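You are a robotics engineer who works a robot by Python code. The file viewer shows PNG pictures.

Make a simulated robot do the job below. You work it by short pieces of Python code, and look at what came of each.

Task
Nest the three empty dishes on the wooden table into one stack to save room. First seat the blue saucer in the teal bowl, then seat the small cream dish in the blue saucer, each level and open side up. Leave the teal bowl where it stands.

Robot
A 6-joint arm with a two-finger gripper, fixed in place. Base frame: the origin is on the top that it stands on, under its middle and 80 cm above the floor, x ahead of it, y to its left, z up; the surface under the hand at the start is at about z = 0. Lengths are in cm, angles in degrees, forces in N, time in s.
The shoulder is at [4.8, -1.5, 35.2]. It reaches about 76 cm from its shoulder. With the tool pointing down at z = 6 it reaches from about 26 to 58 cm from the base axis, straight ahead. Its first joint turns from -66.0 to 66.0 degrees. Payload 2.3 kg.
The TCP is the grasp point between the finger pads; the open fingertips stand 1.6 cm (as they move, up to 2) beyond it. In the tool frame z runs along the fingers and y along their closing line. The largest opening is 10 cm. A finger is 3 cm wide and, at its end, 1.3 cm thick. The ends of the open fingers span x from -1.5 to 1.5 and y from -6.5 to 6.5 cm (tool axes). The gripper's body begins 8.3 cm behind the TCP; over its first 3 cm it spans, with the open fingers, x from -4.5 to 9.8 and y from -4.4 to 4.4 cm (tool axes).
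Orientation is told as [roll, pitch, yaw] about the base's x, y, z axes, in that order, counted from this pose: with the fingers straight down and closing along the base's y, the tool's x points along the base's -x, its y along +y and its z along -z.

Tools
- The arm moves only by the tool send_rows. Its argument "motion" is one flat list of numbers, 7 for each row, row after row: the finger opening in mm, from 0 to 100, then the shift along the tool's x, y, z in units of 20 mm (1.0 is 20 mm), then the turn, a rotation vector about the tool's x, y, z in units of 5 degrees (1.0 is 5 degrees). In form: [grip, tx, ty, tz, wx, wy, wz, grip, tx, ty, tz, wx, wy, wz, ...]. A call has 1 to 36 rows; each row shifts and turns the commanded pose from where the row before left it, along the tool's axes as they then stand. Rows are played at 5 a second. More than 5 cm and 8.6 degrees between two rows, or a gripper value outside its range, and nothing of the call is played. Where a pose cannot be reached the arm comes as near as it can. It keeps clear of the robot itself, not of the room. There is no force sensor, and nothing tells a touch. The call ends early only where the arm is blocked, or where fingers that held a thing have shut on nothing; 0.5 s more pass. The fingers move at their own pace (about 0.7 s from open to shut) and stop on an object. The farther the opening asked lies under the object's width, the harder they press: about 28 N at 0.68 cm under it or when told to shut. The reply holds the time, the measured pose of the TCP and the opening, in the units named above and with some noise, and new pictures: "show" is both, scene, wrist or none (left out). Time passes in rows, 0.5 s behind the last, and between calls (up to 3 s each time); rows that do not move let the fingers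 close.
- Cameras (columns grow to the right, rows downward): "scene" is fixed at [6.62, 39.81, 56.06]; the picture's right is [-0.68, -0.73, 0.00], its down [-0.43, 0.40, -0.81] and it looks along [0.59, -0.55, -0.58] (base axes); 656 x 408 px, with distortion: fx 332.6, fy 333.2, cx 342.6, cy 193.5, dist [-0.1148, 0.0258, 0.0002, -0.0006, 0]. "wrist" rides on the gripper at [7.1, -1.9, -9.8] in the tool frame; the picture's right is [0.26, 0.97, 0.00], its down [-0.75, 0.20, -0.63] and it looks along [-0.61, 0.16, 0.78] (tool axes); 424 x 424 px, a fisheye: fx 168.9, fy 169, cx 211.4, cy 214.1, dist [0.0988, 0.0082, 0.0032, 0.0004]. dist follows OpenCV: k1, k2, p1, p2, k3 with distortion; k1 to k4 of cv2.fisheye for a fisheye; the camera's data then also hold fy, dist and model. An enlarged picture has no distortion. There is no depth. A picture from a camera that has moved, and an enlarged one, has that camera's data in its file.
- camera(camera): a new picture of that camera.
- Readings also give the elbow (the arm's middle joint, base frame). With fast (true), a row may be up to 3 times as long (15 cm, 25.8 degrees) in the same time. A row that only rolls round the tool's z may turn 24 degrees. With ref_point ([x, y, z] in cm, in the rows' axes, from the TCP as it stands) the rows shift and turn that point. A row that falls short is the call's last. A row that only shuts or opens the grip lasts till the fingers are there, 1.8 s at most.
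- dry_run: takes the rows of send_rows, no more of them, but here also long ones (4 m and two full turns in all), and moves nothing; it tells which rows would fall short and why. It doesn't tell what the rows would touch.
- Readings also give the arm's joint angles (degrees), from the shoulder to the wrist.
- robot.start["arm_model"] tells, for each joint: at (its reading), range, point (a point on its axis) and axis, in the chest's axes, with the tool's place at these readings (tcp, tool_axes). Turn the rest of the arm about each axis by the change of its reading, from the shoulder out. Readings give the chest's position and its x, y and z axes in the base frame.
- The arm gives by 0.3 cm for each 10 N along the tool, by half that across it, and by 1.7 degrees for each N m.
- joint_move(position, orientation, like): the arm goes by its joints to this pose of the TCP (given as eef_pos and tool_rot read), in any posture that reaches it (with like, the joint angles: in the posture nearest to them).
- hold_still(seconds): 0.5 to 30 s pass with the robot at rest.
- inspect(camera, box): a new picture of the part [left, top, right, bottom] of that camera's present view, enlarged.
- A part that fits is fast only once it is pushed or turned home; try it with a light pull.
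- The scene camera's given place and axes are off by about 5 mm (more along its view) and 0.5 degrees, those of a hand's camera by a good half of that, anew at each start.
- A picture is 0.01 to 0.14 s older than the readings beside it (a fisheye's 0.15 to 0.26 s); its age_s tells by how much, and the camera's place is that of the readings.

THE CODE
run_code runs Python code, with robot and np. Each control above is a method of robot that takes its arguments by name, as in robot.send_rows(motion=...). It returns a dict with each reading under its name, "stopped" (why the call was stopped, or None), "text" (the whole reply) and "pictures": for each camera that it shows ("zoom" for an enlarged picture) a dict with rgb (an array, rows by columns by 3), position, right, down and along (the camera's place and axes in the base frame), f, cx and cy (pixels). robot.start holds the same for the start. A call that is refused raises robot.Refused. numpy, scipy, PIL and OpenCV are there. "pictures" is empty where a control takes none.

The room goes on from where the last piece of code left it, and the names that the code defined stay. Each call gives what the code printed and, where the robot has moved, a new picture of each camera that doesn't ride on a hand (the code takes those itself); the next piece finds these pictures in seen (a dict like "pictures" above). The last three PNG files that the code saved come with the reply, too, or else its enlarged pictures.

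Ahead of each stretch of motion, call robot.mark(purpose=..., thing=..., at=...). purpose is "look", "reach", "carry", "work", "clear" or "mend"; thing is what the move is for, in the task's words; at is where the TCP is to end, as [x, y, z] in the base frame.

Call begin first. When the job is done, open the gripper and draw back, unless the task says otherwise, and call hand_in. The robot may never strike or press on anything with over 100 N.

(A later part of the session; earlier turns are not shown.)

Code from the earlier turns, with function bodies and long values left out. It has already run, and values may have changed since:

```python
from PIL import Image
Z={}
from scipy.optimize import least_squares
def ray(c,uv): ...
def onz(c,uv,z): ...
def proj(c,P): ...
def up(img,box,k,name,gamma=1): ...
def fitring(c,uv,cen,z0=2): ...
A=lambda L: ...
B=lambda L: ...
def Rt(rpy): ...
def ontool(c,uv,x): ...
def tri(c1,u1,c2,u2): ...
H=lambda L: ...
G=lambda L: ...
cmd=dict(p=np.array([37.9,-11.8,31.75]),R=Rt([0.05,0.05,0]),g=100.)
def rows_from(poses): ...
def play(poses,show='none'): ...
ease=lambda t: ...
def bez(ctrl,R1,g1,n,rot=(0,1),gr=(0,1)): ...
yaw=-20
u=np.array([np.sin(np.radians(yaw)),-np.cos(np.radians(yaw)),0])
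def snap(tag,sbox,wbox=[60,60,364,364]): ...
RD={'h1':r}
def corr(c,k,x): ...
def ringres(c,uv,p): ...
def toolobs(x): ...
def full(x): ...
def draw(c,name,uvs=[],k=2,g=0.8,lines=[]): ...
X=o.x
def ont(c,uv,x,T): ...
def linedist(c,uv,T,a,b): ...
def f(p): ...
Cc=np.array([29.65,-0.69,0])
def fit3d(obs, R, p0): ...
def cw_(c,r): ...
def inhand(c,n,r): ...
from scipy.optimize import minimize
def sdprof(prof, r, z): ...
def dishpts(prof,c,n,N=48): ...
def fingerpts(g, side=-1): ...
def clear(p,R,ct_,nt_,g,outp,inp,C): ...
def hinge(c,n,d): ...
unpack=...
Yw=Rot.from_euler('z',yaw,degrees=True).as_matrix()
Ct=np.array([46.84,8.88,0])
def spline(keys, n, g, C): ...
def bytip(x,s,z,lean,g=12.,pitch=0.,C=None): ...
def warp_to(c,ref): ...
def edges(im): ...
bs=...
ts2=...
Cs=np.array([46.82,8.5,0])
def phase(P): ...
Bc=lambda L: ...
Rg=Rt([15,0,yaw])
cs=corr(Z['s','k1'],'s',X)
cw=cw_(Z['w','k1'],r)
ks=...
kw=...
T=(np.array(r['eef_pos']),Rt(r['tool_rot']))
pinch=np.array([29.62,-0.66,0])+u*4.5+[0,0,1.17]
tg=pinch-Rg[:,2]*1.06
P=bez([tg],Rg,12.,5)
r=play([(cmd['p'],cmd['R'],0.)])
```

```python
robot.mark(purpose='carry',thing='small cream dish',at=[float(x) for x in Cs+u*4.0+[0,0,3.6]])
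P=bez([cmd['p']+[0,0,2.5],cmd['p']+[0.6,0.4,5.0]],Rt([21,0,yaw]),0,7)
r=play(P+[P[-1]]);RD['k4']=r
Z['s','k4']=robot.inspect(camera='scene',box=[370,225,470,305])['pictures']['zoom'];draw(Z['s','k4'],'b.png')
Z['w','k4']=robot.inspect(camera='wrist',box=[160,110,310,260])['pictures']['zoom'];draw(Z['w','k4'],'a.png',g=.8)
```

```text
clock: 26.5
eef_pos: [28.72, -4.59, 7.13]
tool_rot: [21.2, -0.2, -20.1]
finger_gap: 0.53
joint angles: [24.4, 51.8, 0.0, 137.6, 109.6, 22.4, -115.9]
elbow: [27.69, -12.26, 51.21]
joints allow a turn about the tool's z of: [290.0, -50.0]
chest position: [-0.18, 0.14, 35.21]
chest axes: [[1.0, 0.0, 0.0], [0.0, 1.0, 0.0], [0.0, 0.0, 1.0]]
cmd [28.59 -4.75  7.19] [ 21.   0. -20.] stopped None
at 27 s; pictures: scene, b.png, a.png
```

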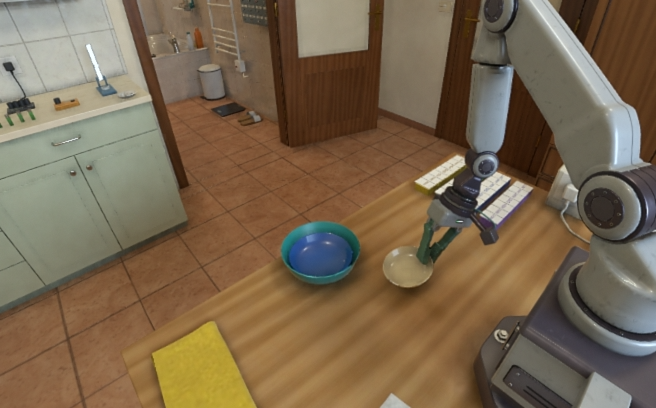

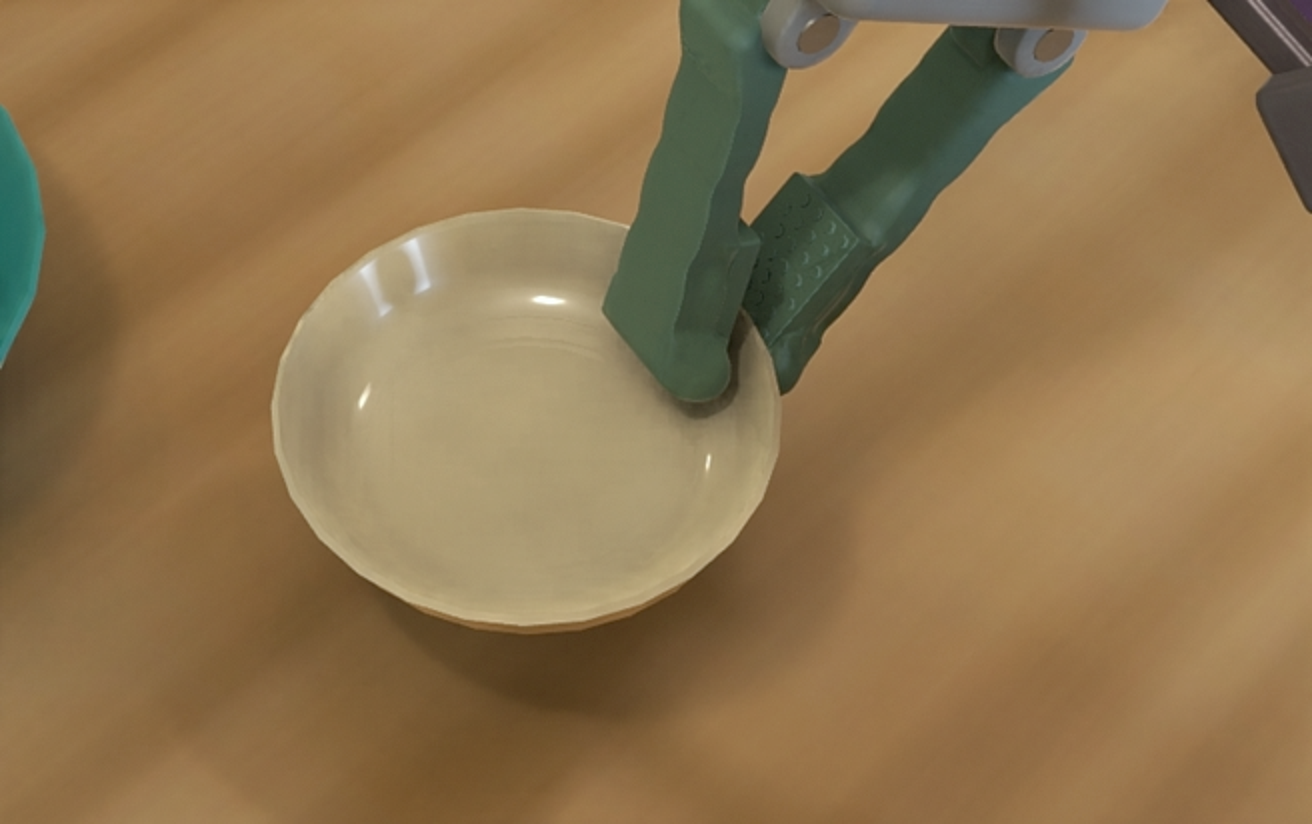

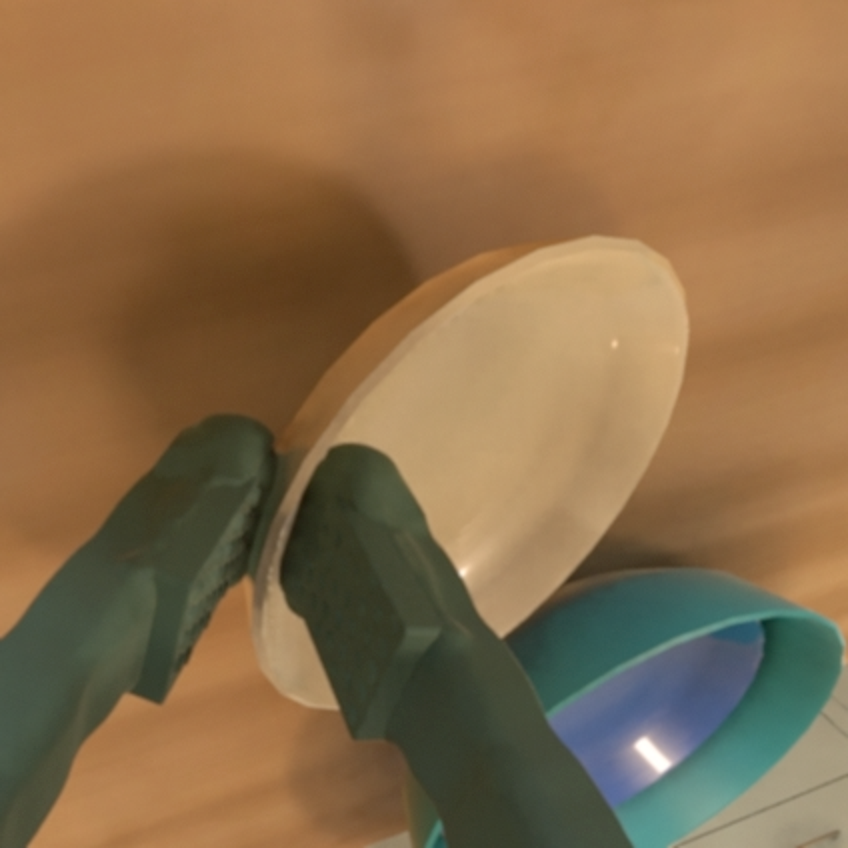

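```python
cs=corr(Z['s','k4'],'s',X);cw=cw_(Z['w','k4'],r)
ks=H([(271,410),(279,363),(298,320),(330,281),(370,250),(418,227),(470,213),(525,208),(580,213),(620,225),(771,352),(781,400),(779,448),(765,496),(736,541),(695,577),(645,604),(588,621),(528,627),(468,620),(412,603),(360,575),(320,540),(292,500),(275,456)])
kw=H([(596,235),(638,239),(668,260),(685,293),(689,335),(681,385),(661,440),(631,495),(595,548),(550,597),(515,630),(310,708),(280,695),(260,667),(254,620),(265,555),(290,485),(335,415),(400,340),(470,285),(540,250)])
cc,nc=fit3d([(cs,ks,1),(cw,kw,1)],5.0,Cc+[0,0,6])
cct,nct=inhand(cc,nc,r);print(cct.round(2),nct.round(3),np.degrees(np.arctan2(nct[1],-nct[2])))
creamout=[(3.5,-1.68),(4.57,-.98),(5.0,0)]
stackin=[(0,.85),(4.6,.85),(5.75,1.6),(6.3,2.75),(7.0,2.76),(7.5,4.9),(8.45,4.9),(8.46,0),(30,0)]
for g in [.53,1.2]:
  for d in [0,8,16,24]:
    c_,n_=hinge(cct,nct,d)
    def cons(x):
        a,b=clear(*unpack(x),c_,n_,g,creamout,stackin,np.zeros(3));return np.r_[a,b]
    q=minimize(lambda x:(unpack(x)[0]+unpack(x)[1]@c_)[2],[0,-4,5,2],constraints=dict(type='ineq',fun=cons),method='SLSQP')
    p,R=unpack(q.x);print(g,d,'tcp',p.round(2),'lean',round(q.x[3]*10,1),'centre',(p+R@c_).round(2),'drop',round(q.fun-2.53,2),'tilt',np.degrees(np.arcsin((R@n_)[1])).round(1))
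```

```text
centre [30.28 -0.25  5.96] normal [0.063 0.209 0.976] tilt 12.6 rms 0.039
[0.03 3.88 2.76] [ 0.009  0.556 -0.831] 33.78047121876583
0.53 0 tcp [ 0.   -3.66  3.56] lean 27.5 centre [-0.03  1.05  2.9 ] drop 0.37 tilt 6.2
0.53 8 tcp [ 0.01 -3.53  3.03] lean 23.8 centre [-0.02  1.09  2.66] drop 0.13 tilt 2.0
0.53 16 tcp [ 0.   -3.53  2.94] lean 16.8 centre [-0.03  0.96  2.6 ] drop 0.07 tilt 1.0
0.53 24 tcp [ 0.   -3.53  2.87] lean 9.7 centre [-0.03  0.82  2.56] drop 0.03 tilt 0.0
1.2 0 tcp [-0.   -3.65  3.72] lean 26.3 centre [-0.03  1.05  2.97] drop 0.44 tilt 7.4
1.2 8 tcp [-0.   -3.54  3.2 ] lean 22.5 centre [-0.03  1.08  2.73] drop 0.2 tilt 3.2
1.2 16 tcp [ 0.   -3.39  3.13] lean 15.4 centre [-0.03  1.08  2.68] drop 0.15 tilt 2.4
1.2 24 tcp [ 0.   -3.24  3.01] lean 8.5 centre [-0.03  1.1   2.62] drop 0.09 tilt 1.3
at 27 s; pictures: none, as the robot has not moved
```

```python
R1=Rt([30,0,yaw]);p1=Cs+Yw@[0,.5,6.6]-R1@cct
P=bez([cmd['p']+[2,1,6],p1+[-1,-.5,9],p1],R1,0,15,rot=(0,.5))
print(np.array([[*p,*[v.min() for v in clear(p,R,cct,nct,.53,creamout,stackin,Cs)]] for p,R,g in P]).round(1))
d=robot.dry_run(motion=rows_from(P));print(d['text'])
assert 'every row is in reach' in d['text']
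robot.mark(purpose='carry',thing='small cream dish',at=[float(x) for x in Cs+u*3.9+[0,0,3.4]])
r=play(P+[P[-1]]);RD['k5']=r
Z['s','k5']=robot.inspect(camera='scene',box=[265,195,385,295])['pictures']['zoom'];draw(Z['s','k5'],'b.png',ts2)
Z['w','k5']=robot.inspect(camera='wrist',box=[150,100,340,270])['pictures']['zoom'];draw(Z['w','k5'],'a.png')
```

```text
[[28.7 -4.7  7.4  3.9  5.3]
 [29.  -4.6  8.   4.7  5.9]
 [29.6 -4.2  9.   5.   6.8]
 [30.6 -3.7 10.   4.7  7.8]
 [32.1 -2.9 11.1  4.6  8.9]
 [34.  -1.8 12.   4.7  8.9]
 [36.2 -0.6 12.6  5.3  7.5]
 [38.5  0.7 12.8  5.6  6.3]
 [40.7  1.9 12.5  5.4  5.5]
 [42.5  2.9 11.8  4.9  4.7]
 [43.8  3.6 10.7  4.5  3.8]
 [44.7  4.1  9.5  3.9  3.1]
 [45.2  4.4  8.3  3.1  2.5]
 [45.4  4.5  7.4  2.7  2.1]
 [45.4  4.5  7.1  2.4  1.8]]
every row is in reach
clock: 29.8
eef_pos: [45.45, 4.35, 7.13]
tool_rot: [30.2, -0.1, -20.1]
finger_gap: 0.53
joint angles: [7.6, 60.1, 0.0, 101.5, 71.0, 31.3, -53.8]
elbow: [31.57, -4.17, 47.46]
joints allow a turn about the tool's z of: [220.0, -120.0]
chest position: [-0.18, 0.14, 35.21]
chest axes: [[1.0, 0.0, 0.0], [0.0, 1.0, 0.0], [0.0, 0.0, 1.0]]
cmd [45.4   4.51  7.05] [ 30.   0. -20.] stopped None
at 30 s; pictures: scene, b.png, a.png
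```

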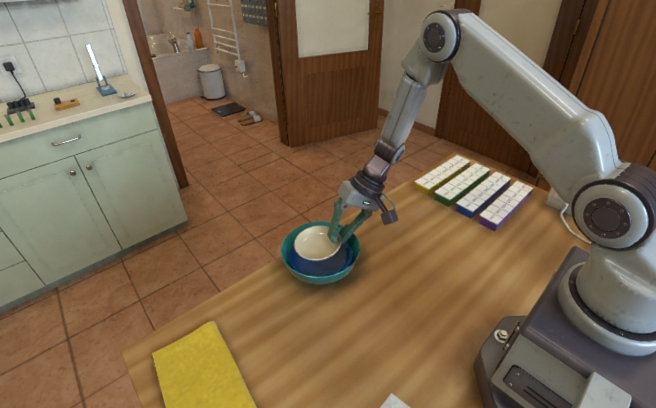

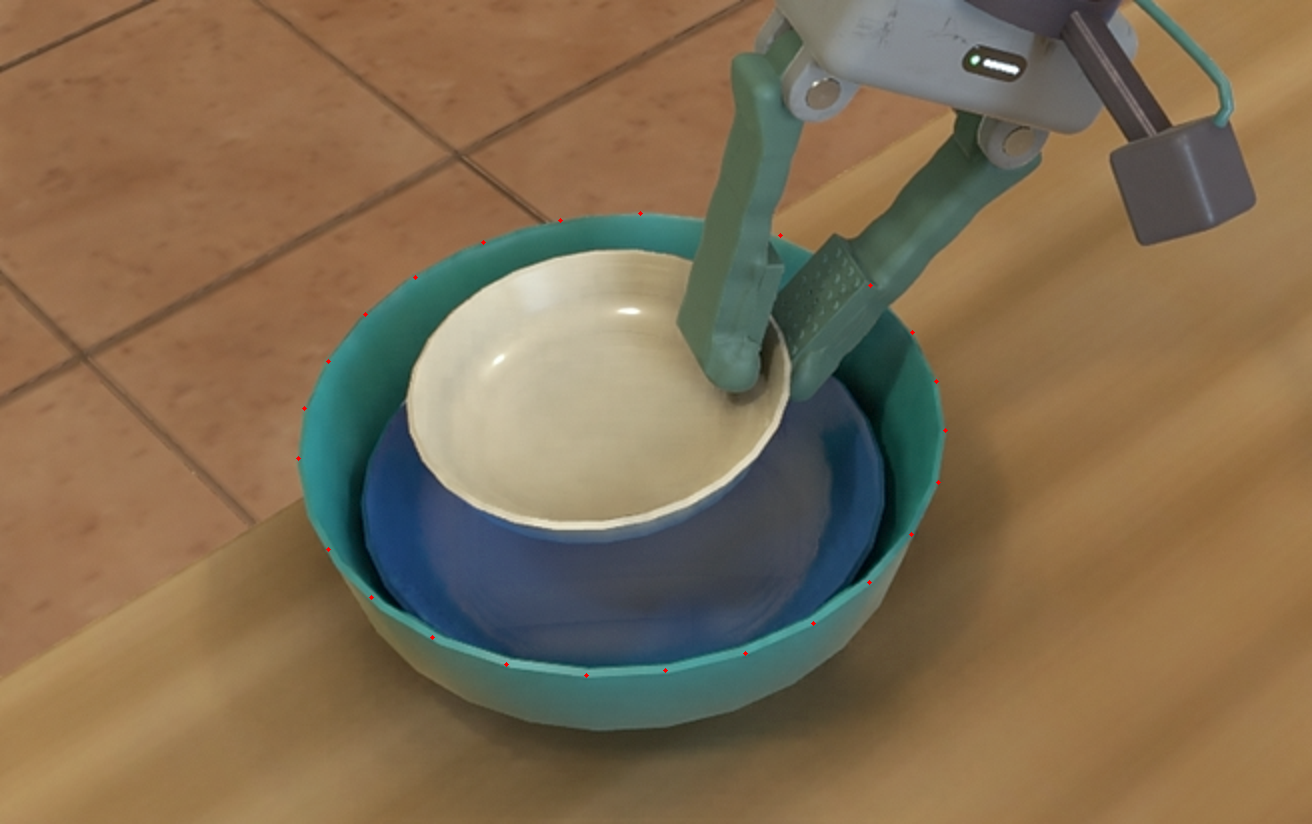

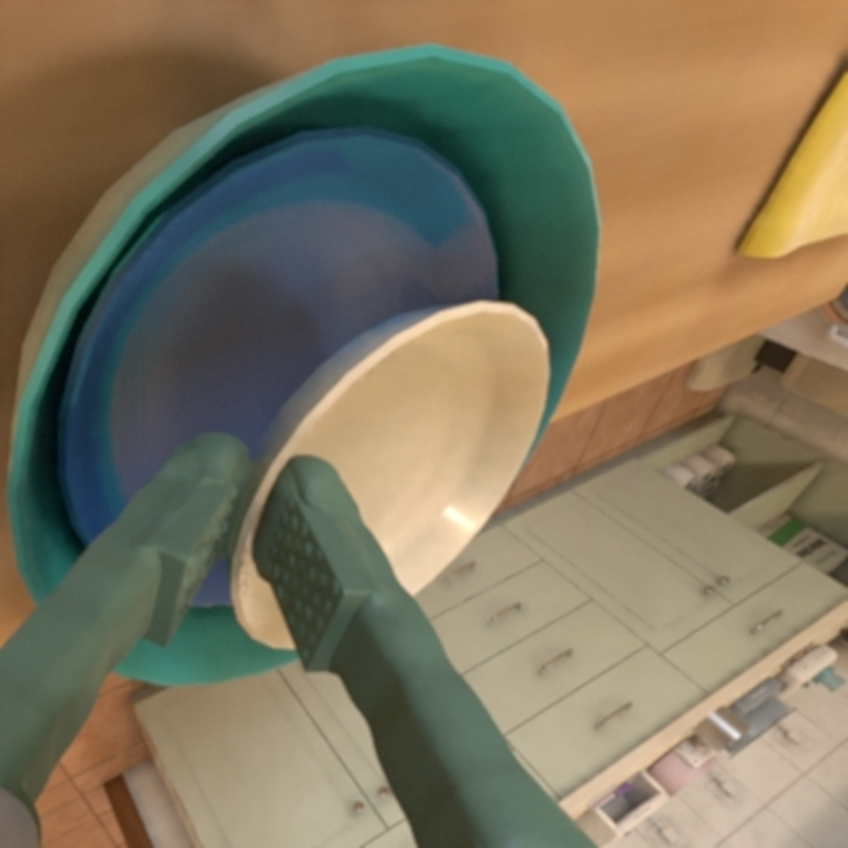

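```python
cs=corr(Z['s','k5'],'s',X);cw=cw_(Z['w','k5'],r)
ks=H([(406,405),(411,372),(426,341),(451,312),(485,287),(524,267),(568,255),(612,250),(655,252),(688,260),(786,345),(791,380),(783,414),(764,447),(737,477),(700,502),(657,520),(611,530),(565,530),(520,523),(478,508),(445,487),(421,460),(408,432)])
kw=H([(440,309),(480,300),(515,304),(539,322),(550,352),(549,392),(537,436),(514,480),(485,523),(450,562),(425,587),(275,648),(248,635),(233,605),(234,560),(252,505),(282,448),(325,393),(380,345)])
cc,nc=fit3d([(cs,ks,1),(cw,kw,1)],5.0,Cs+[0,0,6])
cct,nct=inhand(cc,nc,r);print(cct.round(2),nct.round(3),np.degrees(np.arctan2(nct[1],-nct[2])))
fit3d([(cs,bs,1),(cw,H([(58,440),(68,375),(92,313),(130,250),(180,198),(237,158),(300,132),(362,126),(418,139),(460,172),(487,217),(499,272),(62,490),(78,535)]),1)],6.95,Cs+[0,0,3])
P=spline([[.12,0,-4.2,6.8,29.3],[.45,0,-4.05,4.9,25],[.65,0,-3.95,3.9,22],[.88,0,-3.9,3.3,18.8],[1,0,-3.89,3.2,18]],9,0.,Cs)
for p,R,g in P:
    out=[]
    for d in [0,6,12,16]:
        c_,n_=hinge(cct,nct,d);a,b=clear(p,R,c_,n_,.53,creamout,stackin,Cs);out.append(a.min().round(2))
    print(p.round(2),np.array(out),b.min().round(2),clear(p,R,c_,n_,1.2,creamout,stackin,Cs)[1].min().round(2),((p+R@c_-Cs)@Yw).round(2))
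```

```text
centre [47.14  8.98  6.43] normal [0.008 0.059 0.998] tilt 3.4 rms 0.045
[0.01 3.91 3.08] [ 0.012  0.553 -0.833] 33.54509135232842
centre [46.83  8.56  2.72] normal [-0.028 -0.002  1.   ] tilt 1.6 rms 0.032
[45.38  4.55  6.83] [1.97 2.36 2.83 3.14] 1.73 1.45 [-0.01  0.5   7.26]
[45.4   4.59  6.34] [1.73 2.1  2.45 2.8 ] 1.45 1.19 [-0.01  0.55  6.69]
[45.42  4.64  5.63] [1.16 1.63 2.14 2.33] 1.06 0.81 [-0.01  0.61  5.85]
[45.43  4.69  4.93] [0.65 1.04 1.58 2.02] 0.7 0.48 [-0.01  0.67  5.01]
[45.45  4.75  4.32] [-0.07  0.63  1.    1.37] 0.45 0.24 [-0.01  0.73  4.27]
[45.47  4.79  3.84] [-0.78  0.01  0.66  0.87] 0.27 0.08 [-0.01  0.77  3.65]
[45.48  4.82  3.5 ] [-1.35 -0.57  0.24  0.48] 0.19 0.0 [-0.01  0.79  3.17]
[45.49  4.84  3.29] [-1.74 -0.96 -0.16  0.24] 0.17 -0.13 [-0.01  0.8   2.85]
[45.49  4.84  3.2 ] [-1.93 -1.15 -0.35  0.12] 0.1 -0.2 [-0.01  0.8   2.7 ]
at 30 s; pictures: none, as the robot has not moved
```

```python
P=spline([[.13,0,-4.2,6.8,29.3],[.5,0,-4.07,4.9,25],[.72,0,-3.98,3.9,22],[.88,0,-3.95,3.52,20.2],[1,0,-3.94,3.42,19.5]],8,0.,Cs)
robot.mark(purpose='carry',thing='small cream dish',at=[float(x) for x in P[-1][0]])
r=play(P+[P[-1]]);RD['k6']=r
Z['s','k6']=robot.inspect(camera='scene',box=[265,195,385,295])['pictures']['zoom'];draw(Z['s','k6'],'b.png',np.r_[ts2,bs])
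Z['w','k6']=robot.inspect(camera='wrist',box=[150,100,340,270])['pictures']['zoom'];draw(Z['w','k6'],'a.png')
```

```text
clock: 31.8
eef_pos: [45.57, 4.75, 3.63]
tool_rot: [19.9, -0.3, -19.7]
finger_gap: 0.57
joint angles: [2.6, 64.1, 0.0, 97.3, 58.2, 22.3, -38.1]
elbow: [32.72, -1.4, 45.74]
joints allow a turn about the tool's z of: [210.0, -130.0]
chest position: [-0.18, 0.14, 35.21]
chest axes: [[1.0, 0.0, 0.0], [0.0, 1.0, 0.0], [0.0, 0.0, 1.0]]
cmd [45.47  4.8   3.42] [ 19.5   0.  -20. ] stopped None
at 32 s; pictures: scene, b.png, a.png
```

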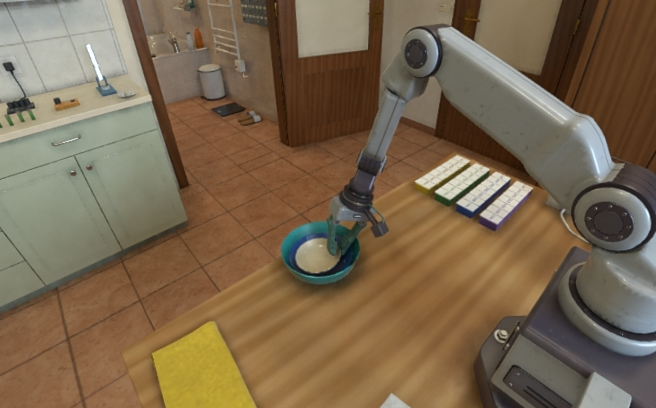

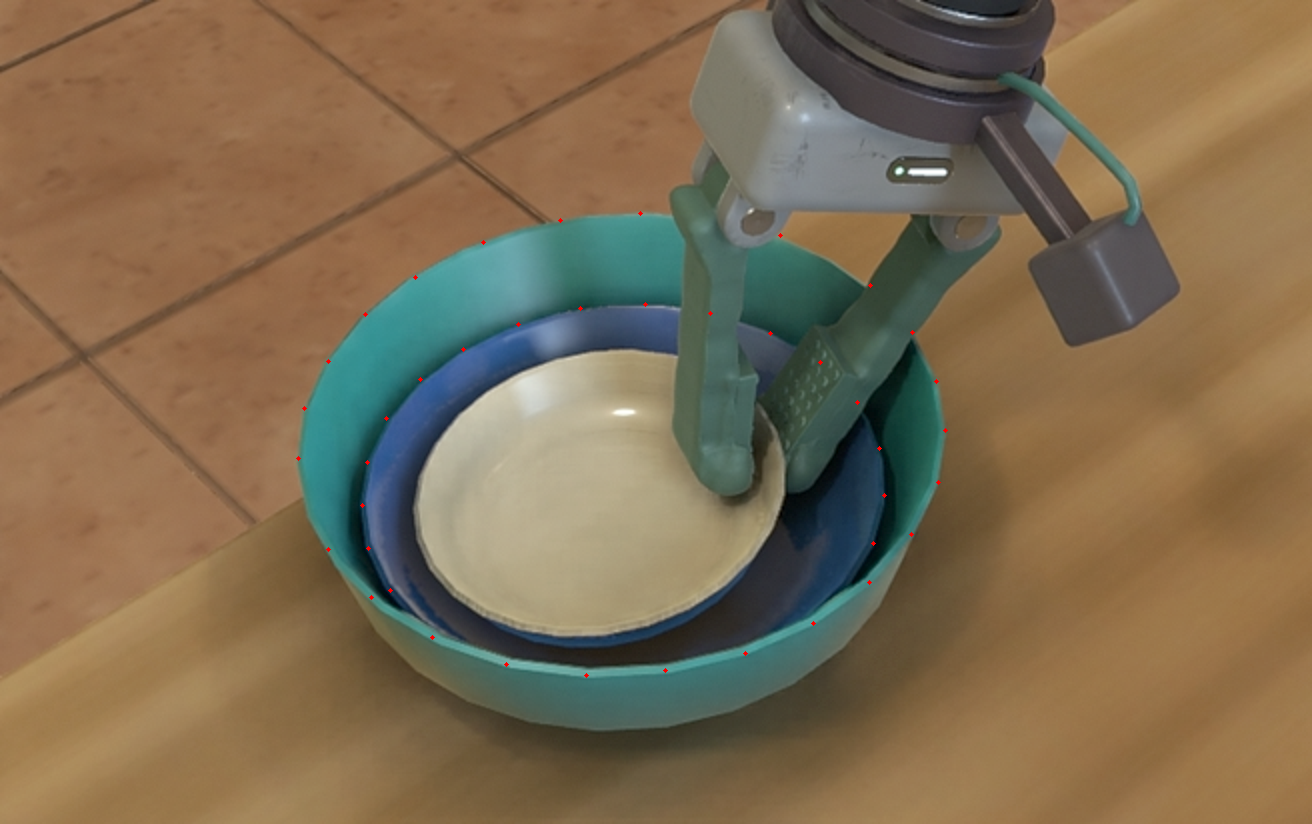

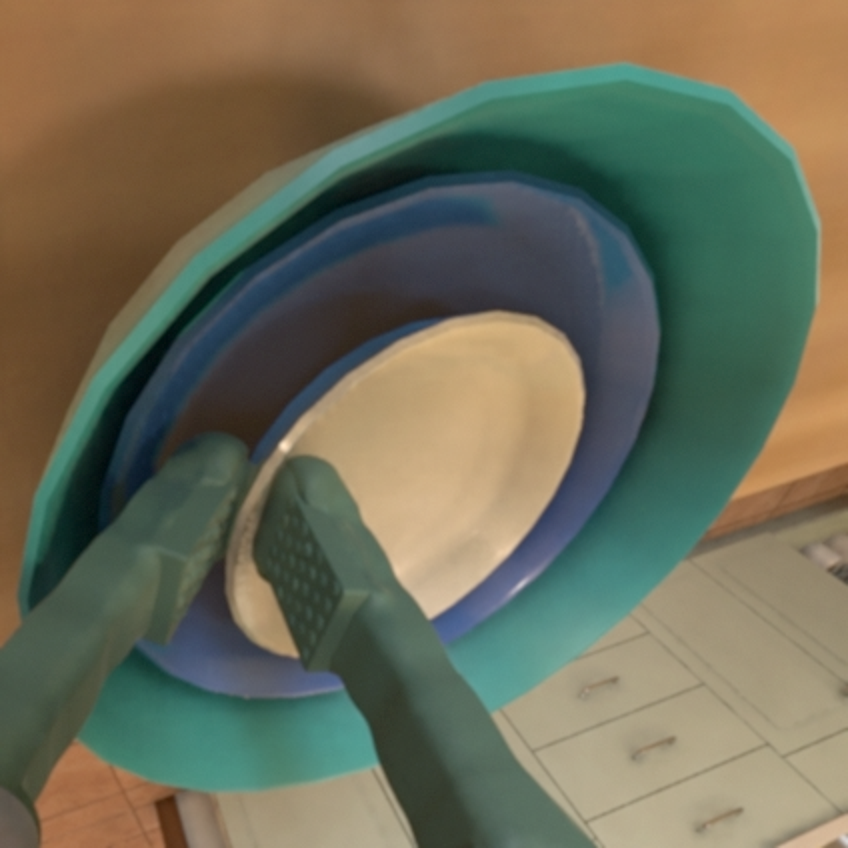

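```python
cs=corr(Z['s','k6'],'s',X);cw=cw_(Z['w','k6'],r)
ks=H([(414,515),(419,482),(433,449),(457,418),(490,391),(528,369),(570,355),(613,349),(655,351),(780,442),(785,476),(778,511),(760,545),(733,577),(698,604),(656,624),(611,636),(567,638),(524,632),(484,617),(451,597),(428,571),(416,542)])
kw=H([(450,318),(497,310),(536,317),(566,338),(583,370),(586,410),(575,455),(552,502),(520,548),(480,585),(445,610),(285,657),(252,643),(232,615),(226,575),(237,520),(263,468),(298,420),(345,375),(398,340)])
cc,nc=fit3d([(cs,ks,1),(cw,kw,1)],5.0,Cs+[0,0,3])
c_,n_=inhand(cc,nc,r);print(c_.round(2),np.degrees(np.arctan2(n_[1],-n_[2])),(cc-Cs)@Yw)
T=(np.array(r['eef_pos']),Rt(r['tool_rot']));print('tip',(T[0]+T[1]@fingerpts(.57)[1]-Cs)@Yw)
a,b=clear(*T,c_,n_,.57,creamout,stackin,Cs);print(a.min(),a.argmin(),b[::3].round(2))
D=(dishpts(creamout,cc,nc)-Cs)@Yw
for i in range(3): 
    d=D[48*i:48*i+48];print(d[d[:,1].argmin()].round(2),d[d[:,1].argmax()].round(2))
```

```text
centre [47.13  9.21  2.83] normal [0.028 0.097 0.995] tilt 5.8 rms 0.03
[0.04 4.17 2.36] 25.69579245672416 [0.04494942 0.77322988 2.83302243]
tip [ 0.11838381 -4.53032599  2.2181453 ]
-0.04235059513653272 46 [0.41 0.51 0.49 0.5  0.46 0.43 0.42 0.47 0.57 0.7  0.64 0.55 0.47 0.38
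 0.29 0.23 0.24 0.31 0.42 0.58 0.76 0.96 1.17 1.38 1.59]
[-0.1  -2.88  1.51] [0.21 4.08 0.81]
[-0.16 -3.87  2.32] [0.26 5.22 1.4 ]
[-0.18 -4.2   3.34] [0.27 5.74 2.33]
at 32 s; pictures: none, as the robot has not moved
```

```python
path=[(-4.85,2.02,17.5),(-4.93,2.0,15),(-5.13,2.28,13),(-5.36,2.85,11.5),(-5.65,3.9,10),(-6.0,5.5,8.5),(-6.6,7.8,7),(-7.5,10.6,5),(-8.8,13.4,3.3),(-10.3,15.8,1.8),(-11.6,17.5,.7),(-12.5,18.5,.1),(-12.8,18.8,0)]
P=[bytip(.03,s,z,l,C=Cs) for s,z,l in path]
print([clear(p,R,c_,n_,1.2,creamout,stackin,Cs)[1].min().round(2) for p,R,g in P[:7]])
gs=[12]*7+[30,50,70,90,100,100]
P=[(p,R,float(g)) for (p,R,_),g in zip(P,gs)]
robot.mark(purpose='clear',thing='small cream dish',at=[float(x) for x in P[-1][0]])
r=play(P+[P[-1]]);RD['k7']=r
Z['s','k7']=robot.inspect(camera='scene',box=[265,195,385,295])['pictures']['zoom'];draw(Z['s','k7'],'b.png',np.r_[ts2,bs])
Z['w','k7']=robot.inspect(camera='wrist',box=[180,90,310,220])['pictures']['zoom'];draw(Z['w','k7'],'a.png')
```

```text
[np.float64(0.08), np.float64(0.02), np.float64(0.07), np.float64(0.11), np.float64(0.57), np.float64(0.84), np.float64(2.3)]
clock: 34.9
eef_pos: [43.0, -2.26, 20.01]
tool_rot: [0.0, 0.0, -20.0]
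finger_gap: 10.0
joint angles: [3.0, 36.3, 0.0, 101.4, 0.0, 42.1, 17.0]
elbow: [24.7, -1.53, 57.54]
joints allow a turn about the tool's z of: [150.0, -190.0]
chest position: [-0.18, 0.14, 35.21]
chest axes: [[1.0, 0.0, 0.0], [0.0, 1.0, 0.0], [0.0, 0.0, 1.0]]
cmd [42.93 -2.28 20.  ] [  0.   0. -20.] stopped None
at 35 s; pictures: scene, b.png, a.png
```

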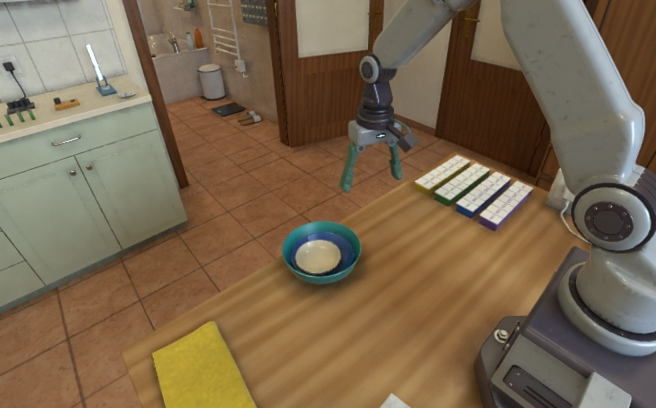

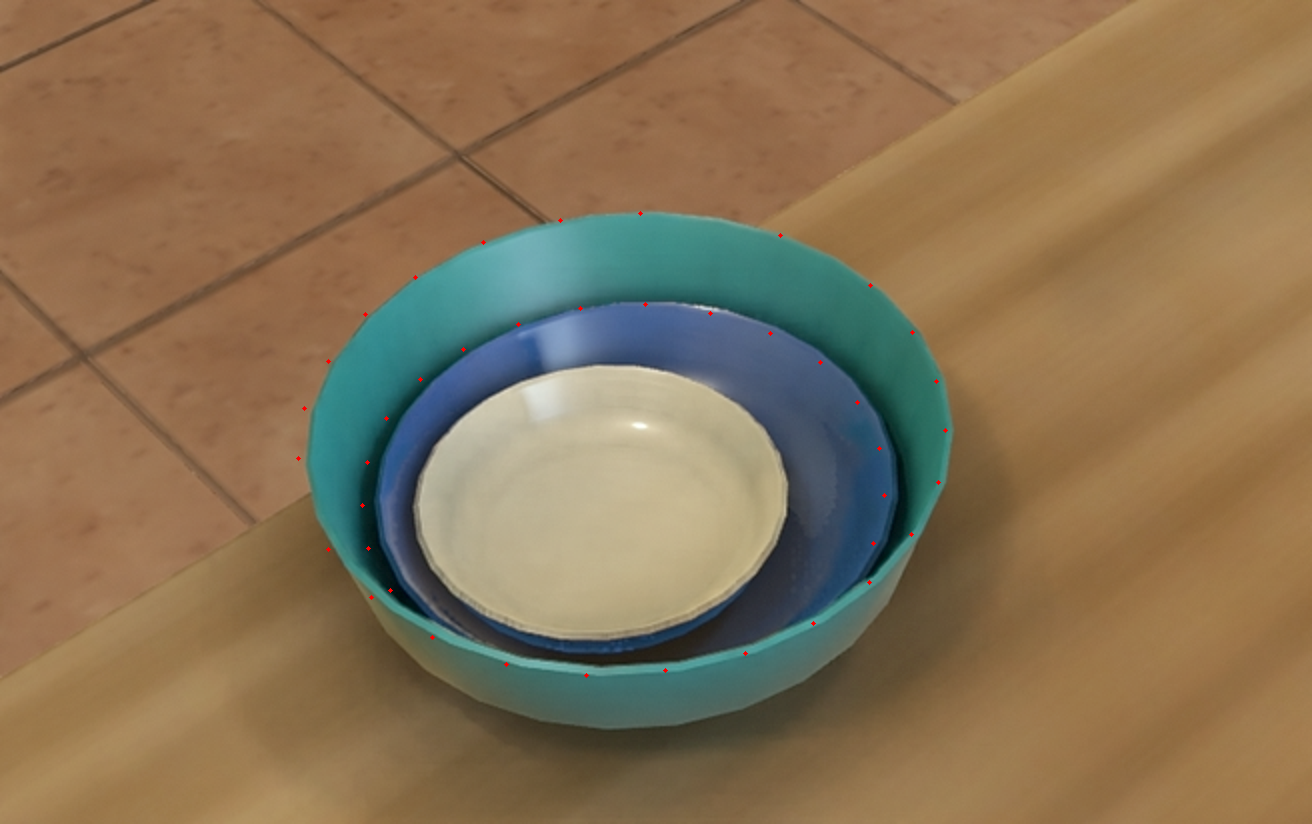

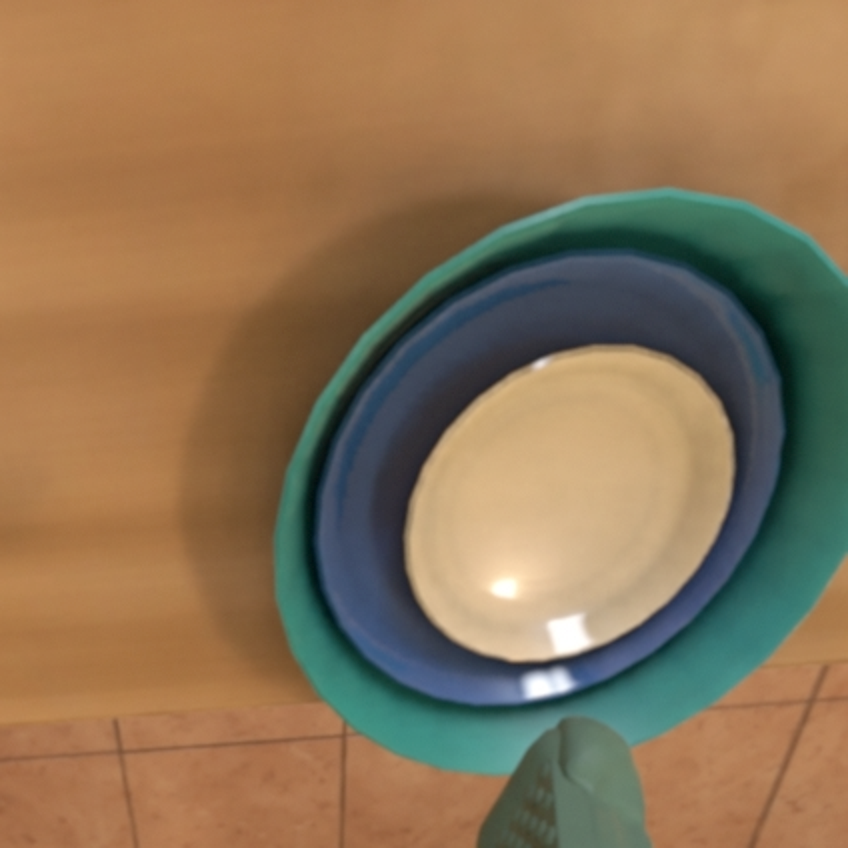

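```python
cs=corr(Z['s','k7'],'s',X);cw=cw_(Z['w','k7'],r)
ks=H([(414,510),(419,477),(434,446),(459,417),(492,393),(530,376),(572,367),(615,364),(658,369),(698,382),(734,402),(762,427),(781,457),(789,490),(785,524),(769,557),(742,587),(706,612),(664,630),(618,639),(572,639),(527,632),(487,617),(453,596),(429,569),(416,540)])
kw=H([(403,540),(410,495),(430,451),(460,412),(500,379),(545,355),(592,344),(637,345),(677,359),(708,385),(729,420),(737,462),(732,507),(715,550),(687,591),(650,625),(607,649),(560,661),(515,661),(473,648),(440,622),(414,585)])
cc,nc=fit3d([(cs,ks,1),(cw,kw,1)],5.0,Cs+[0,0,3])
bs2=H([(376,503),(382,460),(402,416),(435,378),(479,346),(533,321),(594,305),(658,302),(722,310),(782,330),(833,360),(870,400),(893,446),(898,493),(887,541),(382,546),(404,588)])
bw=H([(313,535),(323,465),(350,402),(395,342),(450,297),(510,265),(575,250),(635,250),(690,268),(735,300),(768,343),(783,395),(783,452),(768,510),(738,568),(695,622),(640,665),(580,693),(518,706),(455,703),(398,684),(352,647),(324,595)])
cb,nb=fit3d([(cs,bs2,1),(cw,bw,1)],6.95,Cs+[0,0,3])
ts3=H([(306,460),(311,410),(334,362),(371,315),(421,277),(489,241),(566,219),(646,211),(720,217),(788,235),(876,284),(919,330),(944,379),(953,428),(946,480),(920,532),(878,580),(822,621),(754,652),(675,670),(596,675),(516,665),(441,638),(380,599),(336,551)])
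tw3=H([(274,560),(287,470),(318,400),(362,335),(425,275),(500,228),(585,197),(670,187),(745,201),(805,234),(840,268),(280,620),(302,672),(345,722),(400,755),(470,772),(680,722),(750,678),(810,612)])
ct3,nt3=fit3d([(cs,ts3,1),(cw,tw3,1)],8.47,Cs+[0,0,5])
print('bowl shift',(ct3-Ct)[:2].round(2),'saucer-bowl',(cb-ct3).round(2),'dish-saucer',(cc-cb).round(2))
f=robot.camera(camera='scene')['pictures']['scene']['rgb']
Image.fromarray(np.vstack([robot.start['pictures']['scene']['rgb'],f])).save('c.png')
```

```text
centre [47.12  9.16  2.47] normal [-0.018 -0.018  1.   ] tilt 1.5 rms 0.05
centre [46.72  8.18  2.76] normal [-0.012 -0.012  1.   ] tilt 1.0 rms 0.031
centre [46.81  8.26  4.83] normal [0.006 0.004 1.   ] tilt 0.4 rms 0.036
bowl shift [-0.03 -0.62] saucer-bowl [-0.09 -0.08 -2.08] dish-saucer [ 0.4   0.98 -0.29]
at 35 s; pictures: c.png
```

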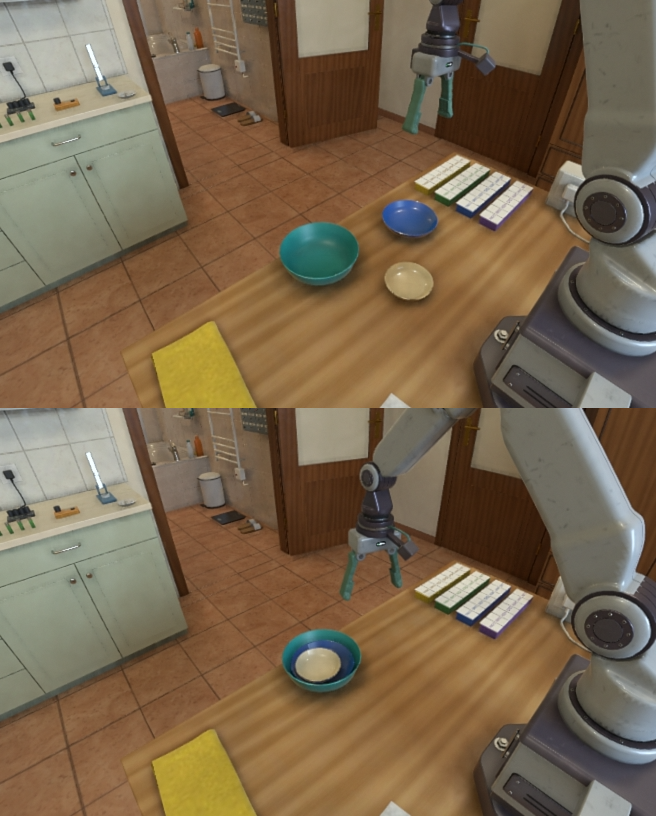

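Request:
hand_in()

```text
Handed in.
```

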